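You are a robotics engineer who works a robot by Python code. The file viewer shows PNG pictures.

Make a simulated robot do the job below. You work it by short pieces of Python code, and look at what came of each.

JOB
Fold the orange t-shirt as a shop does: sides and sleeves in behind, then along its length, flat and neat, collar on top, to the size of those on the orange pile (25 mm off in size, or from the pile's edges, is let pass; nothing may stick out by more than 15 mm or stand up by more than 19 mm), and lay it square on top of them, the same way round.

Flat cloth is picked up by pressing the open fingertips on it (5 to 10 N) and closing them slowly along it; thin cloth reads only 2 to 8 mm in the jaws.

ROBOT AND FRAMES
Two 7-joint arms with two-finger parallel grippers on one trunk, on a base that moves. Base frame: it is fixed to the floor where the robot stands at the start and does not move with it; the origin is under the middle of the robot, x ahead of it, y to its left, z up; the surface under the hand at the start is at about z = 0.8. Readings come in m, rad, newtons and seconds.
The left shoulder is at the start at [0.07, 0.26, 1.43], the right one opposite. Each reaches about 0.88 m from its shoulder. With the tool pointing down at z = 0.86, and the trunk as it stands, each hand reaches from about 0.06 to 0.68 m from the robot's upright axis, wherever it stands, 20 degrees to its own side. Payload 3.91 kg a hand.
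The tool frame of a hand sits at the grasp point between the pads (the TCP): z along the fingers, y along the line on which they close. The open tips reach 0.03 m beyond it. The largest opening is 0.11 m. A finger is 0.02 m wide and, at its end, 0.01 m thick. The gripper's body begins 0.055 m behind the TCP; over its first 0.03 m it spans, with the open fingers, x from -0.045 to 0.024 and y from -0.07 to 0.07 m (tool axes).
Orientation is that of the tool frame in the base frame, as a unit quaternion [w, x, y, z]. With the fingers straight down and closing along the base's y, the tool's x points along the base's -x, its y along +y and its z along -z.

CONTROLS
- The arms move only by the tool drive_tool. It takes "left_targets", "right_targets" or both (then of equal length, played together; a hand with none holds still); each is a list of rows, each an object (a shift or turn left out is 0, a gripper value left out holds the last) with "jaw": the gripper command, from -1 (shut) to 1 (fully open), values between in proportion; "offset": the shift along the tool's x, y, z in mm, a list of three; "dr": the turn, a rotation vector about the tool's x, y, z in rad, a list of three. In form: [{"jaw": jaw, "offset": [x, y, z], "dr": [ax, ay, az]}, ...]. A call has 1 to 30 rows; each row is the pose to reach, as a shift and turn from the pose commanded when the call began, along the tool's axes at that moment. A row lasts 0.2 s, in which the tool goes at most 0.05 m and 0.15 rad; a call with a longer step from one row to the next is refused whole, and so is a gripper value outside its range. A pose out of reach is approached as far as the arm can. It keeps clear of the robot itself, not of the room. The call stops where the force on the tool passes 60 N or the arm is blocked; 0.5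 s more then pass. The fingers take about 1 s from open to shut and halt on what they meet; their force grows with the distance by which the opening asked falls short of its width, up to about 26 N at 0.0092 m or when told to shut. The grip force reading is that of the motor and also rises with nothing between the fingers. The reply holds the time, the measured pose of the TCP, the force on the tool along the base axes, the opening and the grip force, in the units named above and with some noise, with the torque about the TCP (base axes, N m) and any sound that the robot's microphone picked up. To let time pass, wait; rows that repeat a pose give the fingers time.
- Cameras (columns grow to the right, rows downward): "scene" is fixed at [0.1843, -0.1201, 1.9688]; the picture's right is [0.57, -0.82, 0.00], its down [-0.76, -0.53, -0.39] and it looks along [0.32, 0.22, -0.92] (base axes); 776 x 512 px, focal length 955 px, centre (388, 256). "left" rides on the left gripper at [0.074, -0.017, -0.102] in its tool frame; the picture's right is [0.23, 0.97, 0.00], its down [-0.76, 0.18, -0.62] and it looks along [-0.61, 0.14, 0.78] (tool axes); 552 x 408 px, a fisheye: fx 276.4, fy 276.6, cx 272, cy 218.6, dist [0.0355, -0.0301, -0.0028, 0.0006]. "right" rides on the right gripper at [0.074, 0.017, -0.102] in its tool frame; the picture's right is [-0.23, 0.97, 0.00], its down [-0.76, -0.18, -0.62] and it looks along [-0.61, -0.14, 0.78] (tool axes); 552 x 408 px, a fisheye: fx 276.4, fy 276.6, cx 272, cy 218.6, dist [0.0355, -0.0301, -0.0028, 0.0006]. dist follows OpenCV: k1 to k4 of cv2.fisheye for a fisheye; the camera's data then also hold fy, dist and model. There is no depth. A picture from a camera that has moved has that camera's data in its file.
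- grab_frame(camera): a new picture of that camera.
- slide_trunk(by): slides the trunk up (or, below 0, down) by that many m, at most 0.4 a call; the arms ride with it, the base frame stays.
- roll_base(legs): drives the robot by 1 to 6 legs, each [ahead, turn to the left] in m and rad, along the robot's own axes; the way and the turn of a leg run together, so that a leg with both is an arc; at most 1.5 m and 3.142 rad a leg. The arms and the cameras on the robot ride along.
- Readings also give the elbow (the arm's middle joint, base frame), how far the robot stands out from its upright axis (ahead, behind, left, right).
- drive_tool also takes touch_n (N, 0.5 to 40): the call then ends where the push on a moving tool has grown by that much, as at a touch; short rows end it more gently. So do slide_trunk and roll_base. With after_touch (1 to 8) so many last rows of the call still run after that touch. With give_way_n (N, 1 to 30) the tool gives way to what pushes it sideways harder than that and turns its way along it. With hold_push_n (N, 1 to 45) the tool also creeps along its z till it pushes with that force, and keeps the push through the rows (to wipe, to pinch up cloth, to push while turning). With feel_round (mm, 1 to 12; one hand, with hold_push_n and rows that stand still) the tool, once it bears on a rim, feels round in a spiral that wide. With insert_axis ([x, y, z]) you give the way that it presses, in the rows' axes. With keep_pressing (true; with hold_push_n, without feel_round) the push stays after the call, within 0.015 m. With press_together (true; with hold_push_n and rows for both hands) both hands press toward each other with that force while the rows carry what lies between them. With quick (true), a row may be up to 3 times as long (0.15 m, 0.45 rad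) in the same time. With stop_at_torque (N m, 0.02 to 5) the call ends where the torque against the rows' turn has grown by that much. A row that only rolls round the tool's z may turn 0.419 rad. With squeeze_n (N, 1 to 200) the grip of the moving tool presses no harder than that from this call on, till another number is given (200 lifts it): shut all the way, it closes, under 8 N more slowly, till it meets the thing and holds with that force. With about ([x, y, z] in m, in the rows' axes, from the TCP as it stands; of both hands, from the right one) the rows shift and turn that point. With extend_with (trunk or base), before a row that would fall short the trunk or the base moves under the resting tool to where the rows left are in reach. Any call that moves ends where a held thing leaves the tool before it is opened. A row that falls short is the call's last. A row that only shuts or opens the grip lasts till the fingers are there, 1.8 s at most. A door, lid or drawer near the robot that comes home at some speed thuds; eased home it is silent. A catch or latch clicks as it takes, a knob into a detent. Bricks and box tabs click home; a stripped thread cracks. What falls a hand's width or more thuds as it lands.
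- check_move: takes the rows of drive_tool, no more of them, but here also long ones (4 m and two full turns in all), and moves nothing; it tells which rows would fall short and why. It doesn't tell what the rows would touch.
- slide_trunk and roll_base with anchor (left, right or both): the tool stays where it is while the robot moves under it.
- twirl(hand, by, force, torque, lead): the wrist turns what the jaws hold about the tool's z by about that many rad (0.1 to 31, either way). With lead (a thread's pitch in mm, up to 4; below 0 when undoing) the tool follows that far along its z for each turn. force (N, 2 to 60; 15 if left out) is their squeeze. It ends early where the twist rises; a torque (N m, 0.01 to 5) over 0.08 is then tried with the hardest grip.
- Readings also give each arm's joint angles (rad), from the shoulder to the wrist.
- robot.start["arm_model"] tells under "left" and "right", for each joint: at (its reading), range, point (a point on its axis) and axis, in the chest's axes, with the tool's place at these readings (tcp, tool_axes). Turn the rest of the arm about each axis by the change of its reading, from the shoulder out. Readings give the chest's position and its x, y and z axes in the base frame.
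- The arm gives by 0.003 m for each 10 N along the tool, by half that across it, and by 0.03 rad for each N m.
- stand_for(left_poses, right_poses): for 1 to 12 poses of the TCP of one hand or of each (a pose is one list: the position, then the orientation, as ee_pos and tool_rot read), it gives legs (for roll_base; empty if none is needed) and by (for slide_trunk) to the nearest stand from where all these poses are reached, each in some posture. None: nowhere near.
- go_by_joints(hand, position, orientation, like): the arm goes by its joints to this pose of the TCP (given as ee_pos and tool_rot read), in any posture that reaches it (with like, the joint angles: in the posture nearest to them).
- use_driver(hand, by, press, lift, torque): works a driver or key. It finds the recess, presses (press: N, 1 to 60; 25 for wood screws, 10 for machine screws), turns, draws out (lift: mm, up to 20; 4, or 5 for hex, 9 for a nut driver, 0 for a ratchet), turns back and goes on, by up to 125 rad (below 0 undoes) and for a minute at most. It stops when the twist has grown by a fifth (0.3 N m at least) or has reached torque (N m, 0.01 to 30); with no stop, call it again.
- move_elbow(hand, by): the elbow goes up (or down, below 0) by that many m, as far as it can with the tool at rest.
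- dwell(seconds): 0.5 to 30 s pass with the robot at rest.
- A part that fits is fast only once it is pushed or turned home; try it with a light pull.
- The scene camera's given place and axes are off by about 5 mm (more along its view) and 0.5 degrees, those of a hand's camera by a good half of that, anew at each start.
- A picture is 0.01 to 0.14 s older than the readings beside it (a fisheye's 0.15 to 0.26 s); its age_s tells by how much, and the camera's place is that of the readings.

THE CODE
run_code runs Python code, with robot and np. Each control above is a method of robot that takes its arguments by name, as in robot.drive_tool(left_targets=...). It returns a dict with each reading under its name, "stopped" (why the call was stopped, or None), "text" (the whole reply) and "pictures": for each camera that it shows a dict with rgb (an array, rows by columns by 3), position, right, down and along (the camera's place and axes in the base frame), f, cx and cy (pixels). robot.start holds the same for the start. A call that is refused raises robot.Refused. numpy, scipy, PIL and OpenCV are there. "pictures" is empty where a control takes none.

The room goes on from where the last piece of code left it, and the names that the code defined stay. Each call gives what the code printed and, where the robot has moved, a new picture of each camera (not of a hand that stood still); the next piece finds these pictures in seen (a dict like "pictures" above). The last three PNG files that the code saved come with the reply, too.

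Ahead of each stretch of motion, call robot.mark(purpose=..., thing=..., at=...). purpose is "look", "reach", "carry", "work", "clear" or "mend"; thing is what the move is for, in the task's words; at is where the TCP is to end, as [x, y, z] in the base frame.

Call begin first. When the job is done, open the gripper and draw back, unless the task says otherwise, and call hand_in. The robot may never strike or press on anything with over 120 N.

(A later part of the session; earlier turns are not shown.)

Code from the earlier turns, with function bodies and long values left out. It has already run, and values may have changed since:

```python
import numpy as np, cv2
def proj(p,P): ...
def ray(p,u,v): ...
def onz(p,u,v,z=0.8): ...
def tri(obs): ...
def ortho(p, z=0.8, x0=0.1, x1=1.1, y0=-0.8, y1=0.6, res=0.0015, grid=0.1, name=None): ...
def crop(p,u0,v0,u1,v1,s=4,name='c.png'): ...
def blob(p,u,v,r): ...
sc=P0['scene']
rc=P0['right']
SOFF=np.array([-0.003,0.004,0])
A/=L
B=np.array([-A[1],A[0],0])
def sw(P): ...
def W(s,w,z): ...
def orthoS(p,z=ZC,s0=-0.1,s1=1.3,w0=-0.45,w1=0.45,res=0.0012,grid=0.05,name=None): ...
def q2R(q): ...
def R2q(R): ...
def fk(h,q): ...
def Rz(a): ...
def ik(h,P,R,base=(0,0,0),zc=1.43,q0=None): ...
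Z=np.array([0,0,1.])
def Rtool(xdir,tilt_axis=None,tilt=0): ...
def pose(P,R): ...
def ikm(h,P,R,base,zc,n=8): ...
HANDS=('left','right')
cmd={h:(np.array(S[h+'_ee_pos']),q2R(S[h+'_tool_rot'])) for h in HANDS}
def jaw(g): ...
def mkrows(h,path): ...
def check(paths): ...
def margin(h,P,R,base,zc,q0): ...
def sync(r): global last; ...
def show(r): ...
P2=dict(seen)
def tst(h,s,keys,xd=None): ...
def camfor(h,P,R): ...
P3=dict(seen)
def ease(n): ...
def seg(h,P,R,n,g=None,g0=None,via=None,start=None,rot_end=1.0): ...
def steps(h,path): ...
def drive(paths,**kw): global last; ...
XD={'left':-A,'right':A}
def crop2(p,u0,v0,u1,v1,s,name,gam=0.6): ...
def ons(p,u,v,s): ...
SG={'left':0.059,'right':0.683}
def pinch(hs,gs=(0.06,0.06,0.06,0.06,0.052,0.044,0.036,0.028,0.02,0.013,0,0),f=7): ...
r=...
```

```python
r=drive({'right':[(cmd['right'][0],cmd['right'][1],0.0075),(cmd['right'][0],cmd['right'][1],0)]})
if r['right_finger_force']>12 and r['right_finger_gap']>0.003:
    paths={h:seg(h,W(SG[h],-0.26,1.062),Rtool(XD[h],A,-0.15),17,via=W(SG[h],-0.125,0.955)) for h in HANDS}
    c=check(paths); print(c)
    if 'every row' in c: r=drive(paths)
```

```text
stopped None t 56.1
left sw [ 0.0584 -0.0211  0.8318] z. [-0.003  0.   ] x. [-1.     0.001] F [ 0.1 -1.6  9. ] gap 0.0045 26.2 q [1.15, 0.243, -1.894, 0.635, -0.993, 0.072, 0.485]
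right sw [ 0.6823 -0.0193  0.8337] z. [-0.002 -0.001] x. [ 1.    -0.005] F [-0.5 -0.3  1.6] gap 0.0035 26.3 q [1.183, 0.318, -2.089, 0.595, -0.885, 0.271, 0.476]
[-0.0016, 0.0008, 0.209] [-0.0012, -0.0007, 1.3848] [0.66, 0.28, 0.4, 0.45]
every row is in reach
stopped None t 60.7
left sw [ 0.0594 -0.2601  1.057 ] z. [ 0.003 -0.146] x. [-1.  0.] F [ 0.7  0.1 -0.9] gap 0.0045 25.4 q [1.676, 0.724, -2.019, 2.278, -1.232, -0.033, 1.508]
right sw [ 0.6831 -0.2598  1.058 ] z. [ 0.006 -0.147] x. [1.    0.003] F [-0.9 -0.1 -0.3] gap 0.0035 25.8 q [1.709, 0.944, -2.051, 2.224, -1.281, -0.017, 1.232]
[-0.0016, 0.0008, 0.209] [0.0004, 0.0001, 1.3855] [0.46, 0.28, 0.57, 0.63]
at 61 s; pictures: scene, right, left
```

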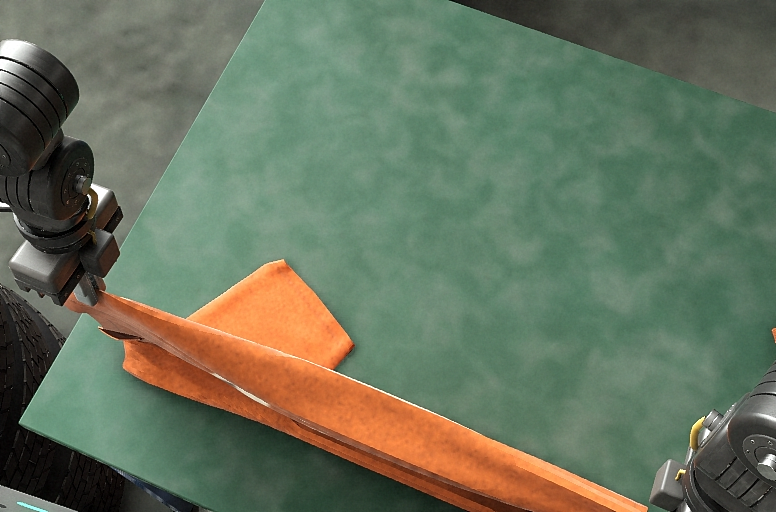

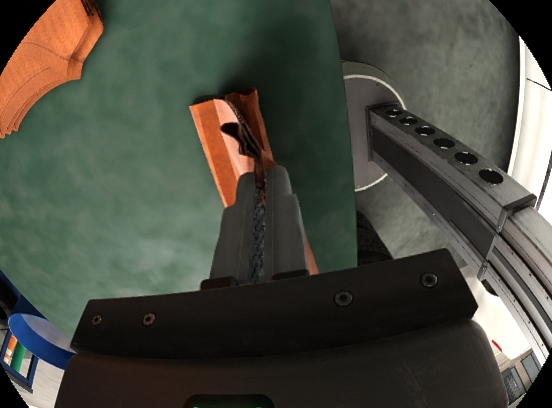

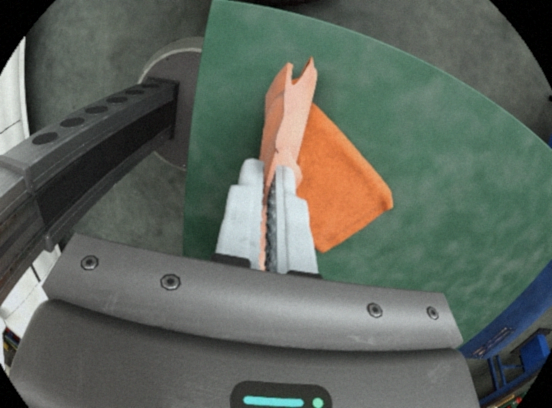

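```python
P8=dict(seen)
im=orthoS(seen['scene'],0.806,-0.08,0.8,-0.38,0.1,0.0008,grid=0.05,name='c1.png')
crop2(seen['right'],170,70,350,280,5,'c2.png'); crop2(seen['left'],220,40,410,280,4,'c3.png',1.3)
p=seen['right']
print('hem flap corner',sw(onz(p,190,104,0.804)),'fold',sw(onz(p,256,89,0.812)))
print('sleeve tip',sw(onz(seen['scene'],283,260,0.804)+SOFF),sw(onz(seen['left'],394,206,0.804)),sw(onz(seen['scene'],354,345,0.804)+SOFF))
for z in (0.2,0.3,0.4):
    print(z,[np.round(sw(onz(p,u,v,z))[:2]-sw(np.zeros(3))[:2],3) for u,v in [(345,72),(375,78),(400,98),(385,177),(358,190),(372,108),(370,160),(396,103)]])
```

```text
hem flap corner [ 0.69631891 -0.19181422  0.804     ] fold [ 0.69150703 -0.27718261  0.812     ]
sleeve tip [ 0.16937878 -0.07727241  0.804     ] [ 0.17168357 -0.07698588  0.804     ] [ 0.30228695 -0.14885072  0.804     ]
0.2 [array([ 0.239, -0.006]), array([ 0.199, -0.123]), array([ 0.104, -0.229]), array([-0.246, -0.148]), array([-0.276, -0.012]), array([ 0.083, -0.099]), array([-0.142, -0.076]), array([ 0.085, -0.209])]
0.3 [array([0.259, 0.032]), array([ 0.223, -0.073]), array([ 0.137, -0.167]), array([-0.176, -0.095]), array([-0.203,  0.027]), array([ 0.118, -0.051]), array([-0.083, -0.03 ]), array([ 0.121, -0.149])]
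0.4 [array([0.278, 0.07 ]), array([ 0.246, -0.023]), array([ 0.171, -0.106]), array([-0.106, -0.042]), array([-0.13 ,  0.065]), array([ 0.154, -0.003]), array([-0.024,  0.015]), array([ 0.156, -0.09 ])]
at 61 s; pictures: c1.png, c2.png, c3.png
```

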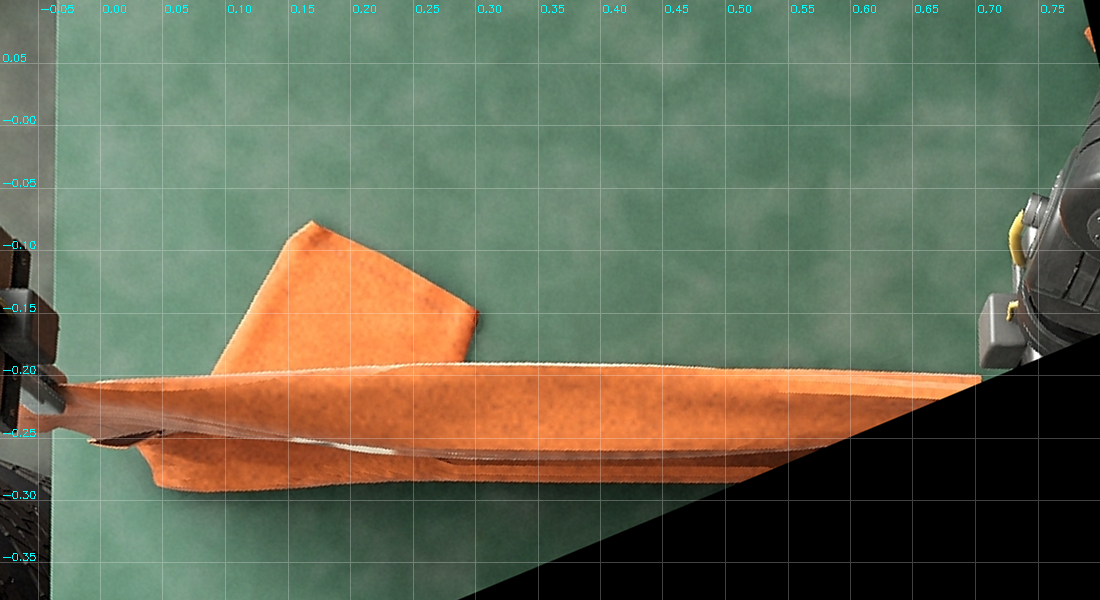

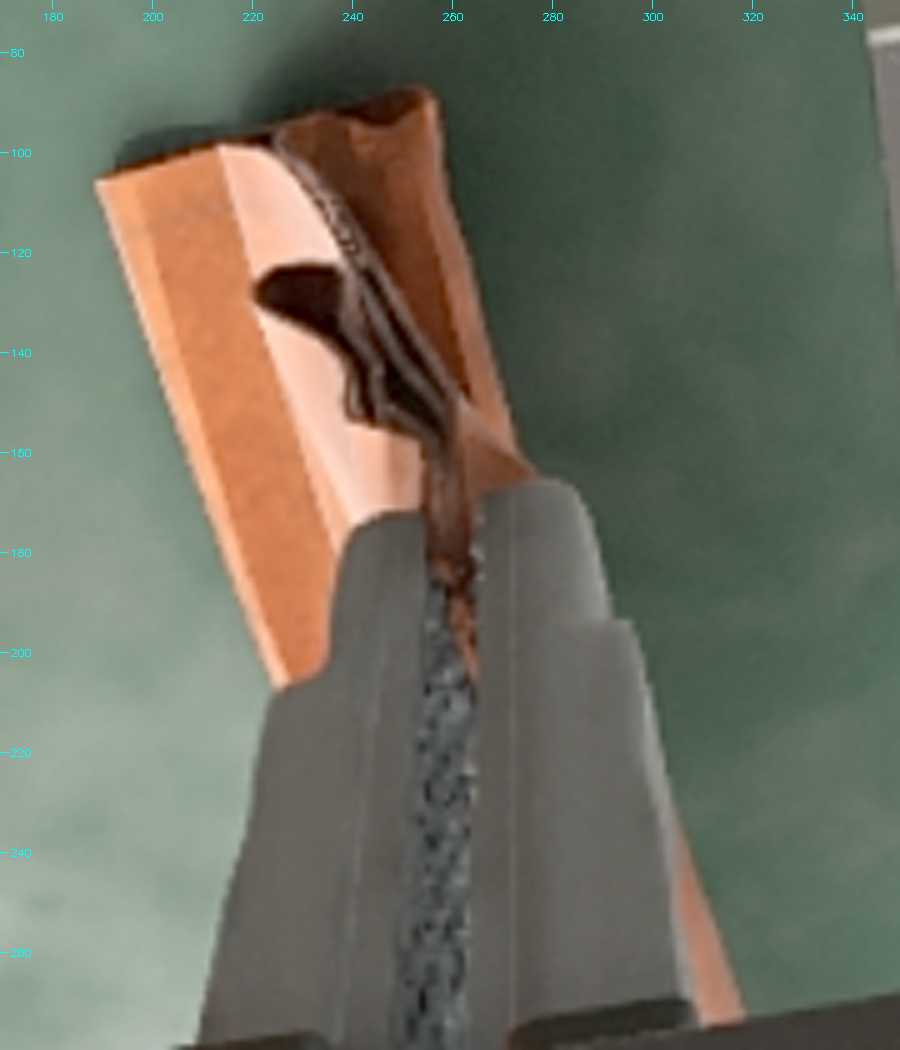

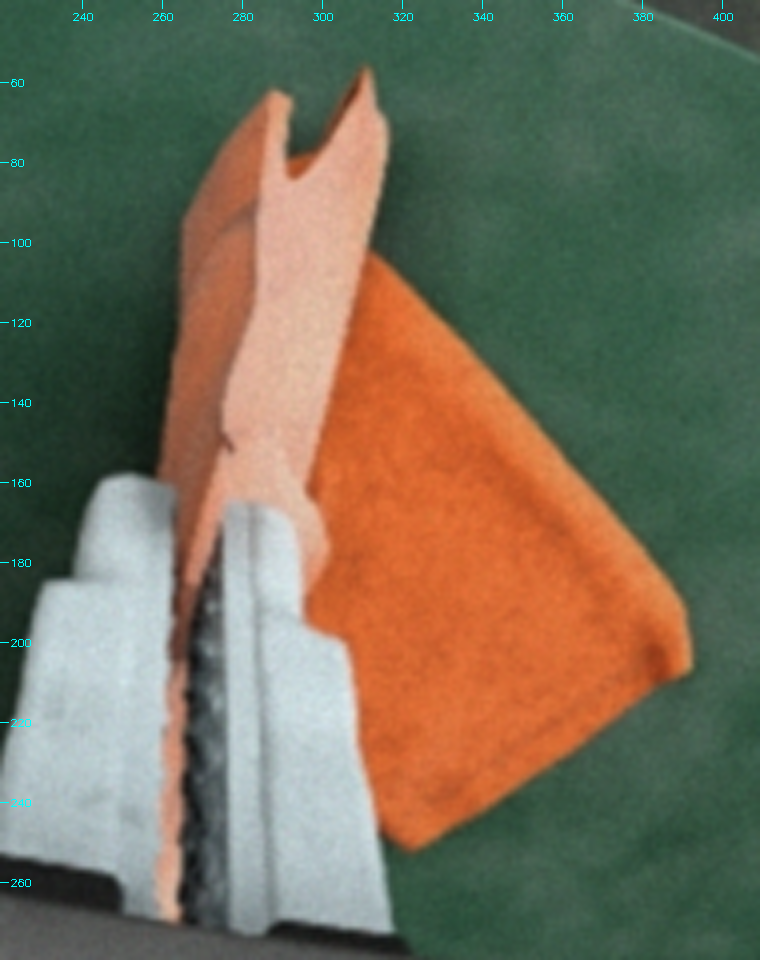

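```python
p=seen['left']
for u,v in [(302,175),(298,165),(296,186)]:
    print([np.round(ons(p,u,v,s),3) for s in (0.13,0.15,0.17,0.19)], np.round(sw(onz(p,u,v,0.81)),3))
for w,z in [(-0.26,0.825),(-0.25,0.825),(-0.24,0.82),(-0.22,0.81)]: print(w,z,proj(p,W(0.17,w,z)).round(),proj(seen['scene'],W(0.17,w,z)-SOFF).round())
crop2(seen['left'],255,120,335,230,9,'c3.png',1.8)
```

```text
[array([ 0.13 , -0.236,  0.878]), array([ 0.15 , -0.232,  0.839]), array([ 0.17 , -0.228,  0.8  ]), array([ 0.19 , -0.224,  0.761])] [ 0.165 -0.229  0.81 ]
[array([ 0.13 , -0.242,  0.855]), array([ 0.15 , -0.239,  0.813]), array([ 0.17 , -0.236,  0.771]), array([ 0.19 , -0.233,  0.729])] [ 0.152 -0.239  0.81 ]
[array([ 0.13 , -0.241,  0.906]), array([ 0.15 , -0.237,  0.871]), array([ 0.17 , -0.234,  0.836]), array([ 0.19 , -0.231,  0.801])] [ 0.185 -0.232  0.81 ]
-0.26 0.825 [279. 177.] [219. 380.]
-0.25 0.825 [286. 179.] [223. 373.]
-0.24 0.82 [293. 179.] [227. 367.]
-0.22 0.81 [307. 180.] [235. 355.]
at 61 s; pictures: c3.png
```

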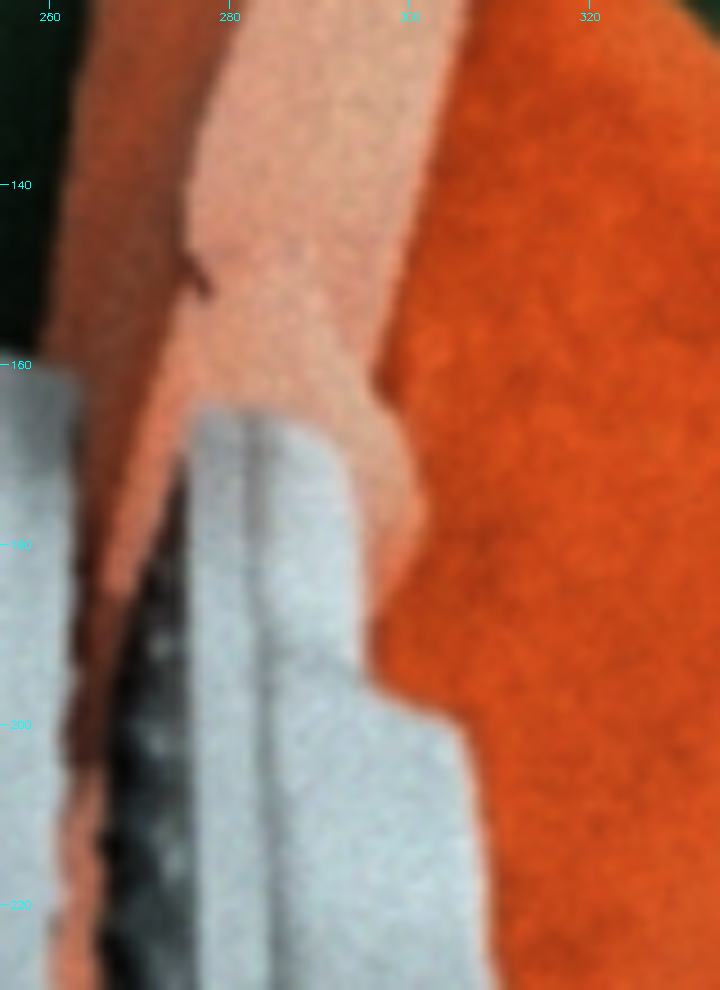

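```python
paths={h:seg(h,W(SG[h],-0.30,1.076),Rtool(XD[h],A,-0.15),5) for h in HANDS}
c=check(paths); print(c)
if 'every row' in c: r=drive(paths)
p=robot.grab_frame(camera='left')['pictures']['left']; crop2(p,220,40,410,280,4,'c3.png',1.3)
p=robot.grab_frame(camera='right')['pictures']['right']; crop2(p,150,70,330,280,4,'c2.png')
```

```text
every row is in reach
stopped None t 63.2
left sw [ 0.0597 -0.3     1.0759] z. [-0.003 -0.149] x. [-1.     0.001] F [ 0.9  0.2 -0.8] gap 0.0045 25.9 q [1.712, 0.733, -2.009, 2.457, -1.257, -0.047, 1.672]
right sw [ 0.6828 -0.3009  1.0764] z. [ 0.001 -0.153] x. [1.    0.005] F [-0.7 -0.1 -0.4] gap 0.0035 26.6 q [1.803, 0.986, -2.122, 2.396, -1.267, -0.019, 1.342]
[-0.0016, 0.0008, 0.209] [0.0004, 0.0001, 1.3845] [0.44, 0.28, 0.57, 0.64]
at 64 s; pictures: scene, right, left, c3.png, c2.png
```

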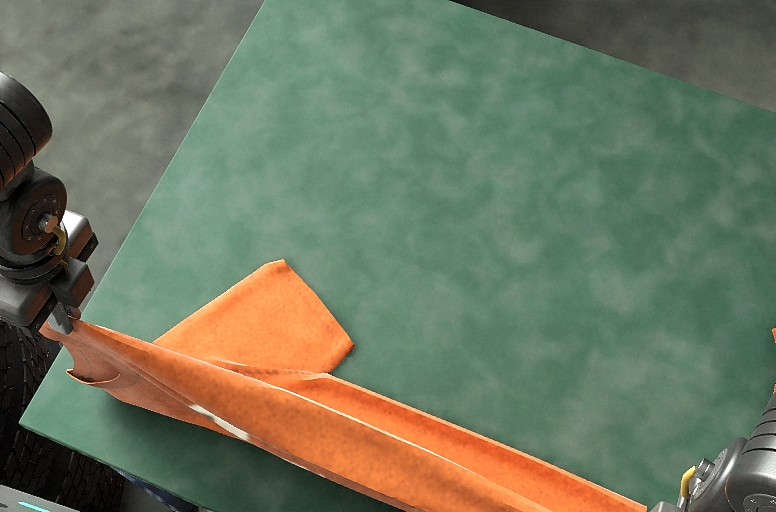

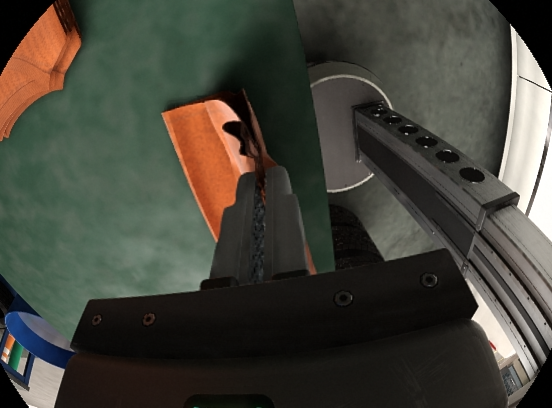

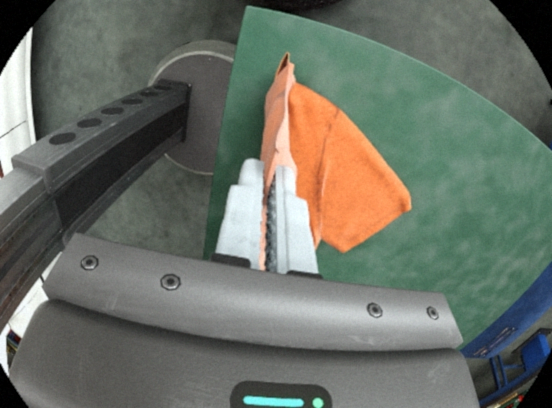

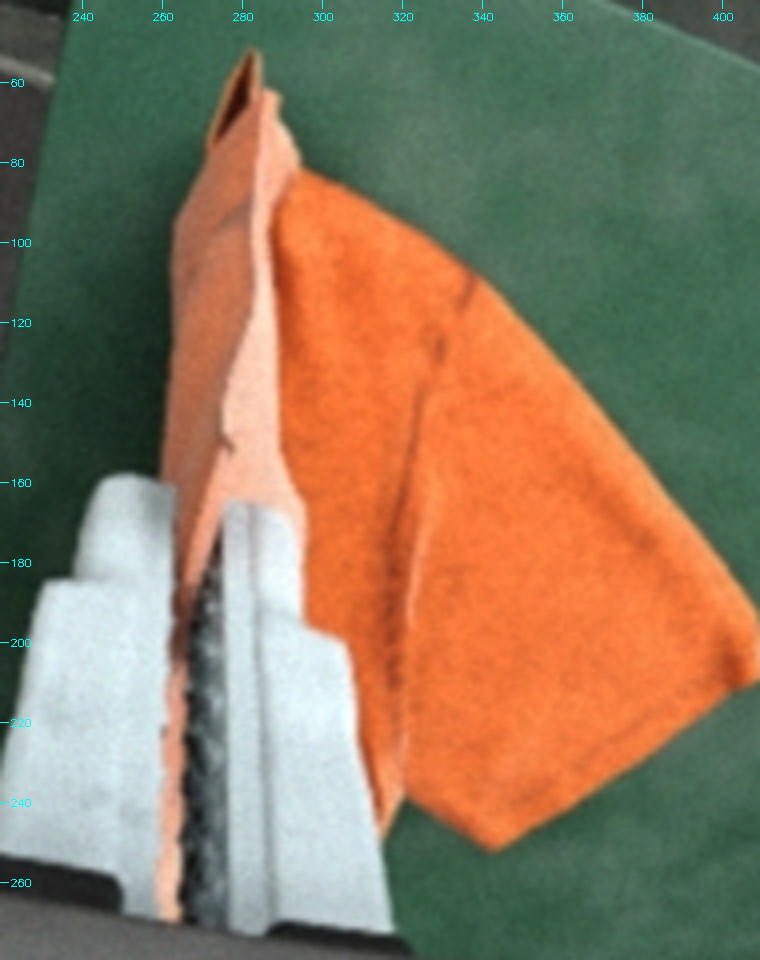

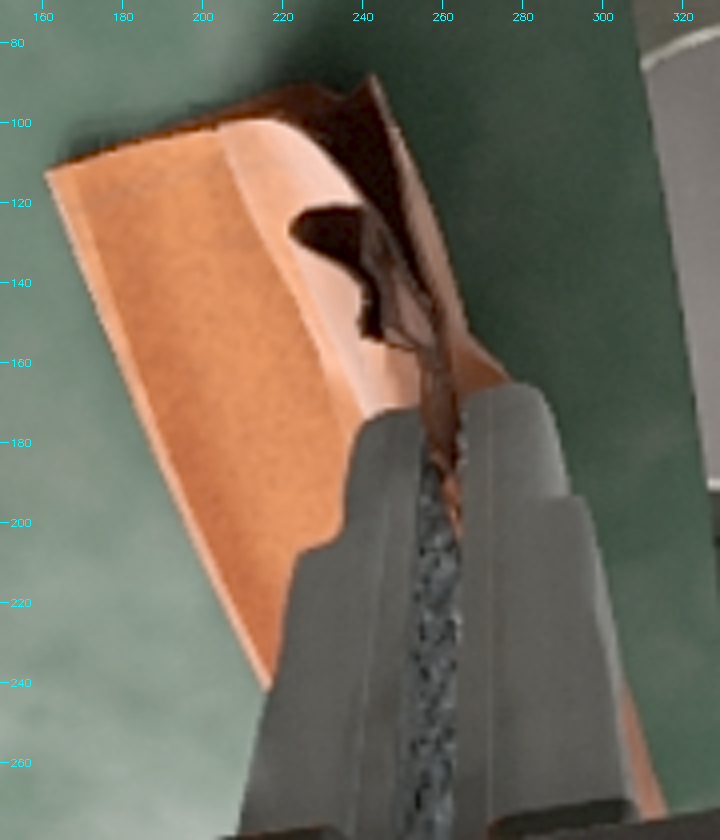

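```python
WF={'left':-0.042,'right':-0.034}
for tl in (-0.3,-0.22,-0.12):
    paths={h:seg(h,W(SG[h],WF[h],0.845),Rtool(XD[h],A,tl),22,via=W(SG[h],-0.175,0.965)) for h in HANDS}
    ex={h:paths[h]+[(paths[h][-1][0]+B*0.035+Z*0.005,paths[h][-1][1],None),(paths[h][-1][0]+B*0.035+Z*0.05,paths[h][-1][1],None)] for h in HANDS}
    c=check(ex); print(tl,c)
    if 'every row' in c:
        r=drive(paths); break
```

```text
-0.3 left hand would fall short: row 21, 22, 23, 24 (row 21: joint 3 at its end (1 is at the shoulder); short by 0.007 m and 0.0 rad; another posture of the arm reaches the last pose; with extend_with the robot looks for a place from which the rows are in reach)
right hand would fall short: row 19, 20, 21, 22, 23, 24 (row 19: joint 3 at its end (1 is at the shoulder); short by 0.005 m and 0.0 rad; another posture of the arm reaches the last pose; with extend_with the robot looks for a place from which the rows are in reach)
-0.22 left hand would fall short: row 23 (row 23: joint 3 at its end (1 is at the shoulder); short by 0.023 m and 0.0 rad; another posture of the arm reaches the last pose; with extend_with the robot looks for a place from which the rows are in reach)
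right hand would fall short: row 22, 23, 24 (row 22: joint 3 at its end (1 is at the shoulder); short by 0.004 m and 0.0 rad; another posture of the arm reaches the last pose; with extend_with the robot looks for a place from which the rows are in reach)
-0.12 right hand would fall short: row 23 (row 23: joint 3 at its end (1 is at the shoulder); short by 0.011 m and 0.0 rad; another posture of the arm reaches the last pose; with extend_with the robot looks for a place from which the rows are in reach)
at 65 s; pictures: scene
```

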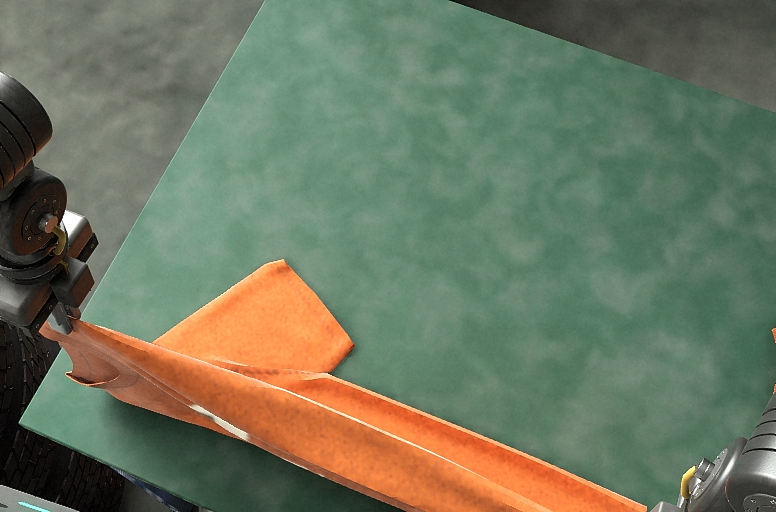

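```python
WF={'left':-0.044,'right':-0.036}
tl=-0.14
paths={h:seg(h,W(SG[h],WF[h],0.845),Rtool(XD[h],A,tl),22,via=W(SG[h],-0.175,0.965)) for h in HANDS}
ex={h:paths[h]+[(paths[h][-1][0]+B*0.035+Z*0.003,Rtool(XD[h],A,0.05),None),(paths[h][-1][0]+B*0.035+Z*0.05,Rtool(XD[h],A,0.05),None)] for h in HANDS}
c=check(ex); print(tl,c)
if 'every row' in c:
    r=drive(paths)
    p=robot.grab_frame(camera='scene')['pictures']['scene']; orthoS(p,0.81,-0.08,0.8,-0.38,0.1,0.0008,grid=0.05,name='c1.png')
```

```text
-0.14 every row is in reach
stopped None t 69.8
left sw [ 0.0584 -0.0438  0.8453] z. [-0.004 -0.141] x. [-1.    -0.003] F [ 0.5 -0.2 -0.4] gap 0.0045 26.3 q [1.244, 0.208, -2.192, 0.71, -0.974, 0.346, 0.677]
right sw [ 0.6826 -0.0374  0.8451] z. [-0.001 -0.142] x. [1.    0.005] F [-0.8 -0.4 -0.1] gap 0.0035 25.9 q [1.229, 0.258, -2.299, 0.562, -0.92, 0.501, 0.543]
[-0.0017, 0.0008, 0.209] [0.0002, 0.0001, 1.3841] [0.67, 0.28, 0.4, 0.45]
at 70 s; pictures: scene, right, left, c1.png
```

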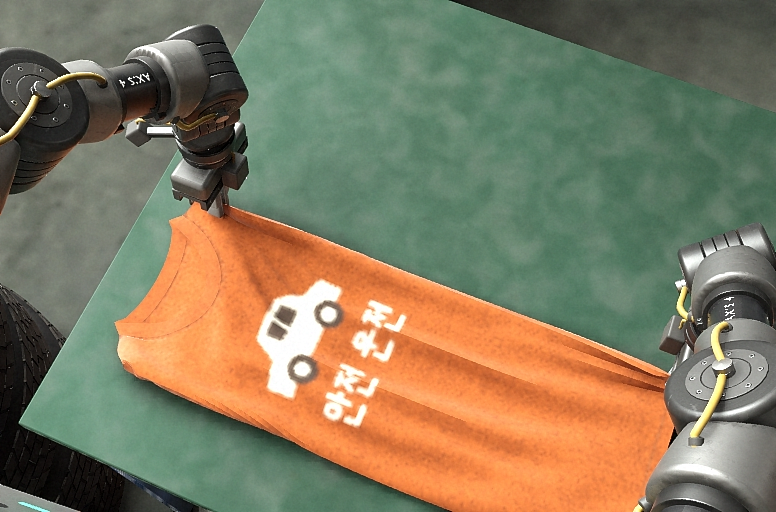

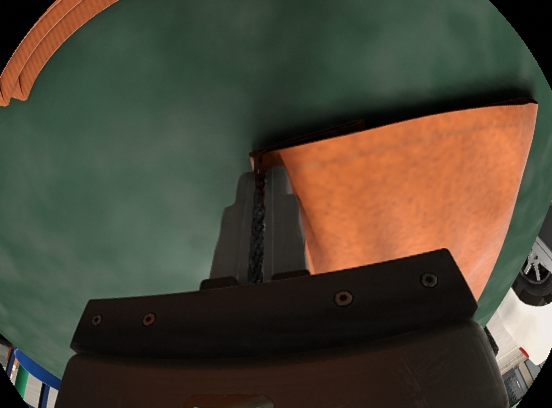

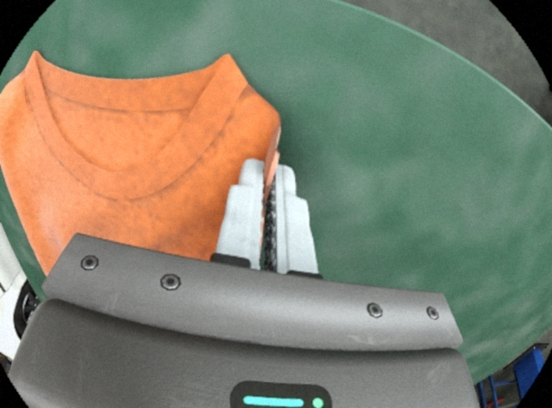

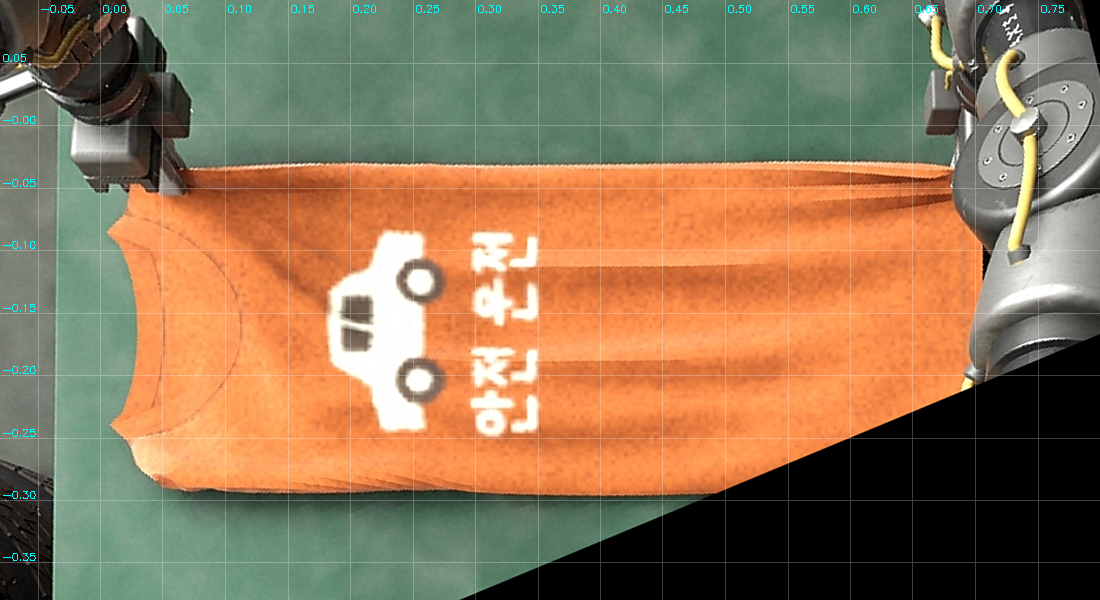

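```python
print('hem near corner',sw(onz(seen['right'],537,102,0.815)))
WF={'left':-0.032,'right':-0.026}
paths={h:seg(h,W(SG[h],WF[h],0.843),Rtool(XD[h],A,-0.09),4) for h in HANDS}
c=check(paths); print(c)
if 'every row' in c:
    r=drive(paths)
    p=robot.grab_frame(camera='scene')['pictures']['scene']; orthoS(p,0.81,-0.08,0.8,-0.38,0.1,0.0008,grid=0.05,name='c1.png')
    robot.mark(purpose='clear',thing='orange t-shirt, far fold',at=[float(x) for x in W(SG['right'],0.01,0.89)])
    paths={}
    for h in HANDS:
        P,R=cmd[h]; T=lambda t:Rtool(XD[h],A,t)
        paths[h]=[(P+B*0.004,T(-0.07),0.018),(P+B*0.012,T(-0.03),0.03),(P+B*0.022,T(0.02),0.03),(P+B*0.032+Z*0.004,T(0.07),0.03),(P+B*0.038+Z*0.015,T(0.09),0.03),(P+B*0.036+Z*0.035,T(0.09),0.035),(P+B*0.028+Z*0.06,T(0.07),0.04)]
    c=check(paths); print(c)
    if 'every row' in c: r=drive(paths)
```

```text
hem near corner [ 0.6986423  -0.26781017  0.815     ]
every row is in reach
stopped None t 71.4
left sw [ 0.0583 -0.0319  0.8436] z. [-0.005 -0.089] x. [-1.    -0.003] F [ 0.3 -0.3 -0.3] gap 0.0045 26.1 q [1.241, 0.211, -2.182, 0.707, -0.939, 0.305, 0.679]
right sw [ 0.683  -0.0278  0.8428] z. [-0.006 -0.092] x. [1. 0.] F [-0.5 -0.6  0.7] gap 0.0035 26.2 q [1.223, 0.274, -2.264, 0.571, -0.888, 0.452, 0.545]
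[-0.0016, 0.0008, 0.209] [0.0001, 0.0003, 1.3841] [0.67, 0.28, 0.4, 0.45]
every row is in reach
stopped None t 74.2
left sw [ 0.0582 -0.0038  0.904 ] z. [-0.005  0.07 ] x. [-1.    -0.003] F [ 0.2 -0.  -0.3] gap 0.0395 0.1 q [1.381, 0.351, -2.121, 1.035, -0.899, 0.086, 0.792]
right sw [0.6831 0.001  0.9026] z. [-0.001  0.068] x. [1.    0.001] F [-0.2  0.1  0.1] gap 0.0395 0.0 q [1.361, 0.447, -2.114, 0.929, -0.881, 0.162, 0.607]
[-0.0017, 0.0008, 0.209] [0.0007, 0.0, 1.3857] [0.68, 0.28, 0.45, 0.48]
at 74 s; pictures: scene, right, left, c1.png
```

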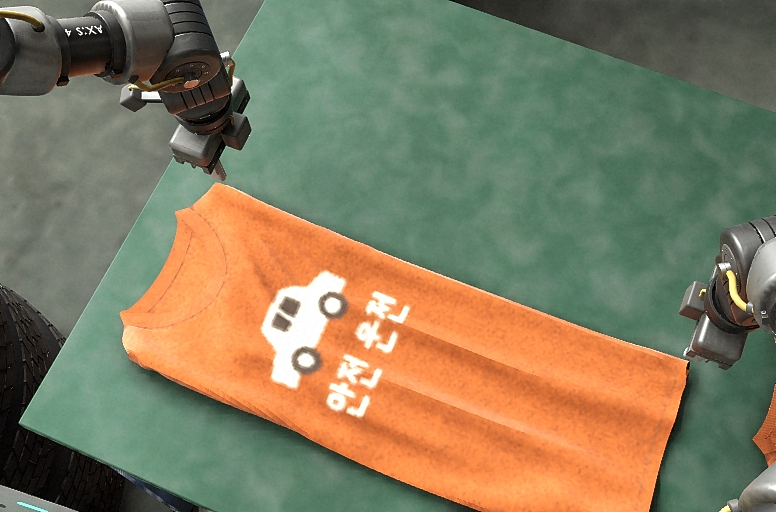

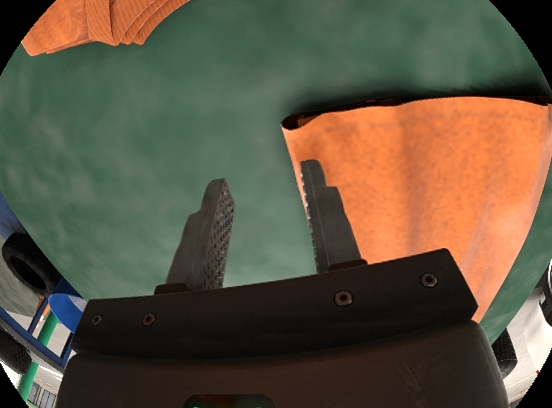

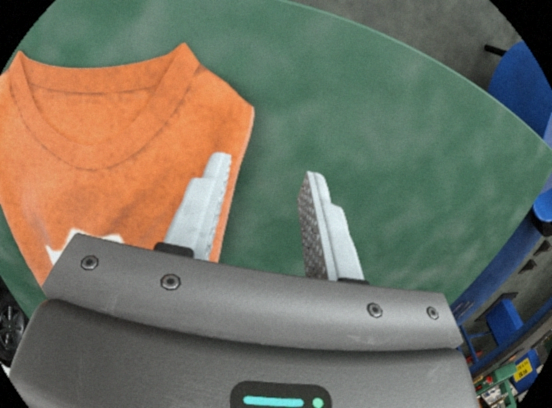

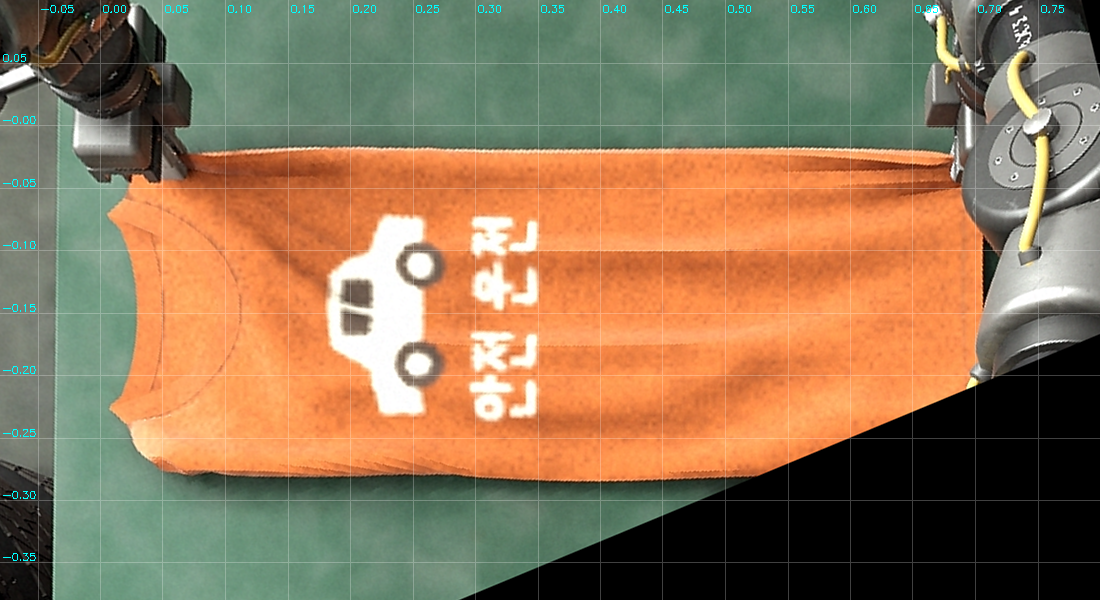

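```python
P9=dict(seen)
orthoS(seen['scene'],0.815,-0.08,0.8,-0.38,0.1,0.0008,grid=0.05,name='c1.png')
crop2(seen['right'],260,70,552,330,3,'c2.png',0.7); crop2(seen['left'],0,20,280,300,3,'c3.png',1.3)
```

```text
at 74 s; pictures: c1.png, c2.png, c3.png
```

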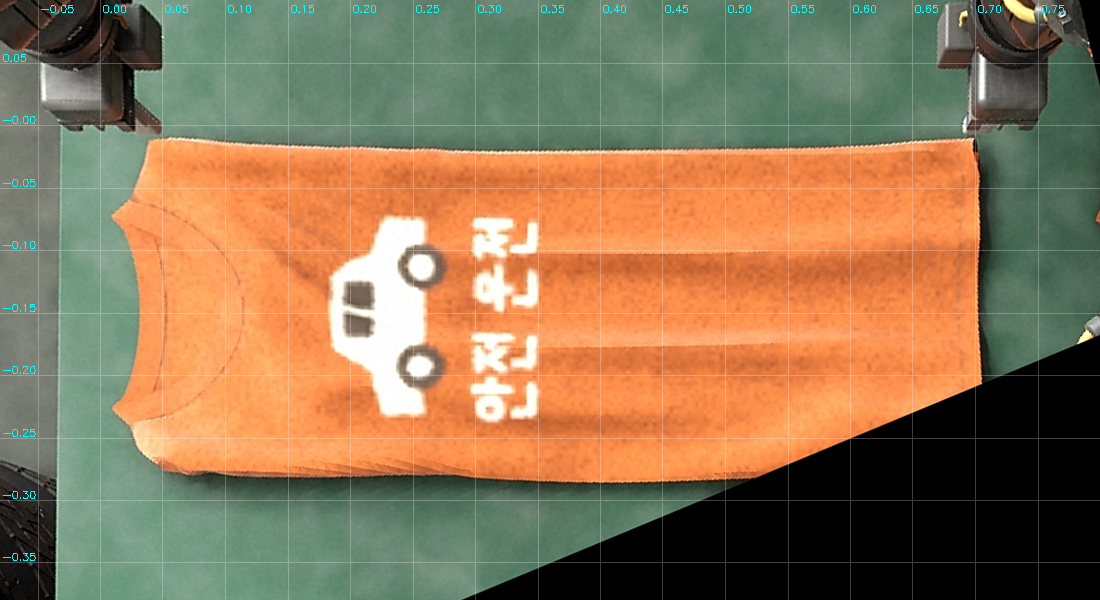

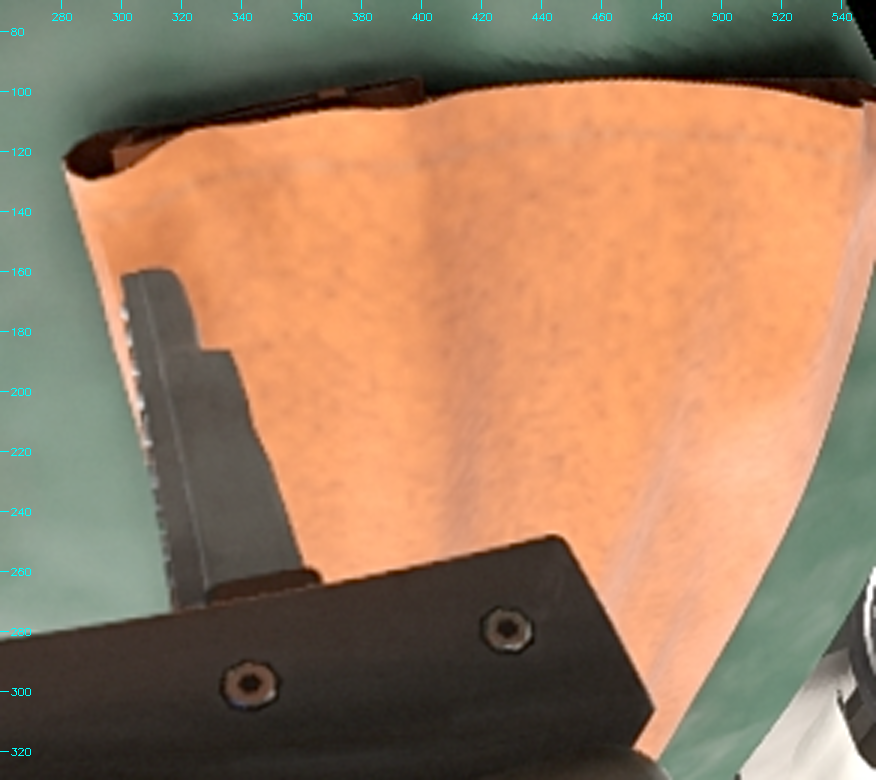

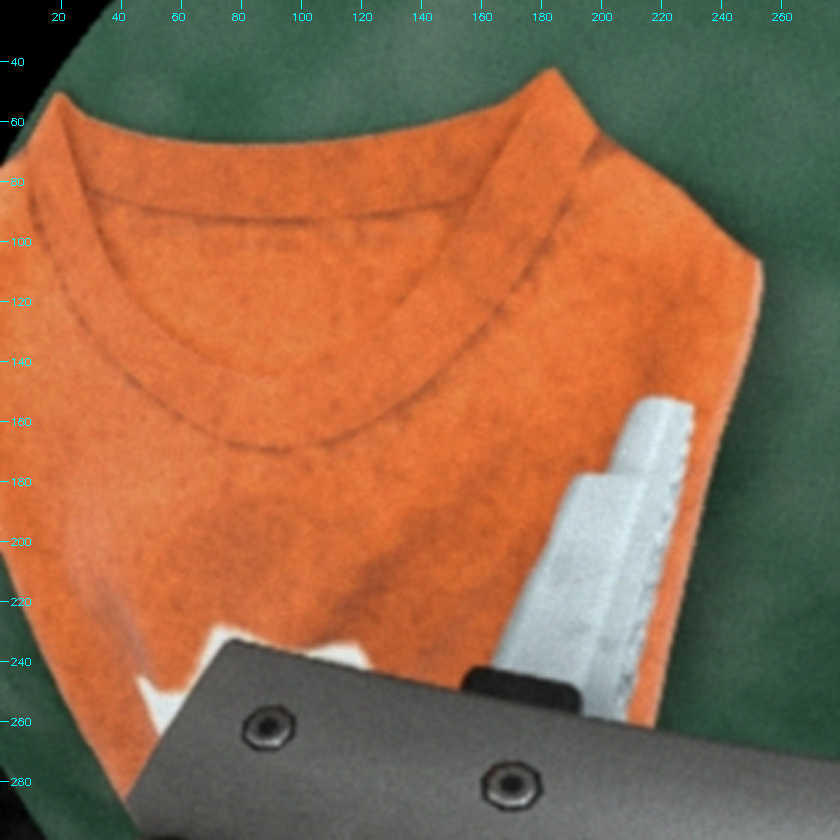

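```python
R0=sw(np.zeros(3))[:2]
p=P8['right']; ring=[(345,72),(375,78),(400,98),(385,177),(358,190)]
for z in (0.2,0.22,0.24,0.26):
    print(z,[round(float(np.linalg.norm(sw(onz(p,u,v,z))[:2]-R0)),3) for u,v in ring])
crop2(P8['right'],330,0,552,408,3,'c1.png',0.6)
crop2(P8['left'],0,0,222,408,3,'c2.png',0.7)
crop2(P9['scene'],90,440,250,512,7,'c3.png',0.6)
for u,v in [(170,510),(198,508),(122,500)]: print(np.round(sw(onz(sc,u,v,0)+SOFF),3))
for z in (0.6,0.4,0.2): print(z,np.round(sw(onz(sc,140,487,z)+SOFF),3))
for n,pp,u,v in [('P3',P3['right'],62,287),('P2',P2['right'],45,308),('P2',P2['right'],18,277),('P0',rc,16,216),('P0',rc,0,197)]: print(n,np.round(sw(onz(pp,u,v,0.8)),3))
```

```text
0.2 [0.239, 0.234, 0.251, 0.287, 0.276]
0.22 [0.243, 0.233, 0.243, 0.269, 0.261]
0.24 [0.247, 0.233, 0.235, 0.252, 0.247]
0.26 [0.252, 0.233, 0.228, 0.234, 0.232]
[-0.027 -0.387  0.   ]
[ 0.024 -0.362  0.   ]
[-0.125 -0.407 -0.   ]
0.6 [ 0.075 -0.4    0.6  ]
0.4 [ 0.015 -0.39   0.4  ]
0.2 [-0.044 -0.38   0.2  ]
P3 [1.21 0.34 0.8 ]
P2 [1.238 0.366 0.8  ]
P2 [1.22  0.222 0.8  ]
P0 [ 1.206 -0.103  0.8  ]
P0 [ 1.21 -0.17  0.8 ]
at 74 s; pictures: c1.png, c2.png, c3.png
```

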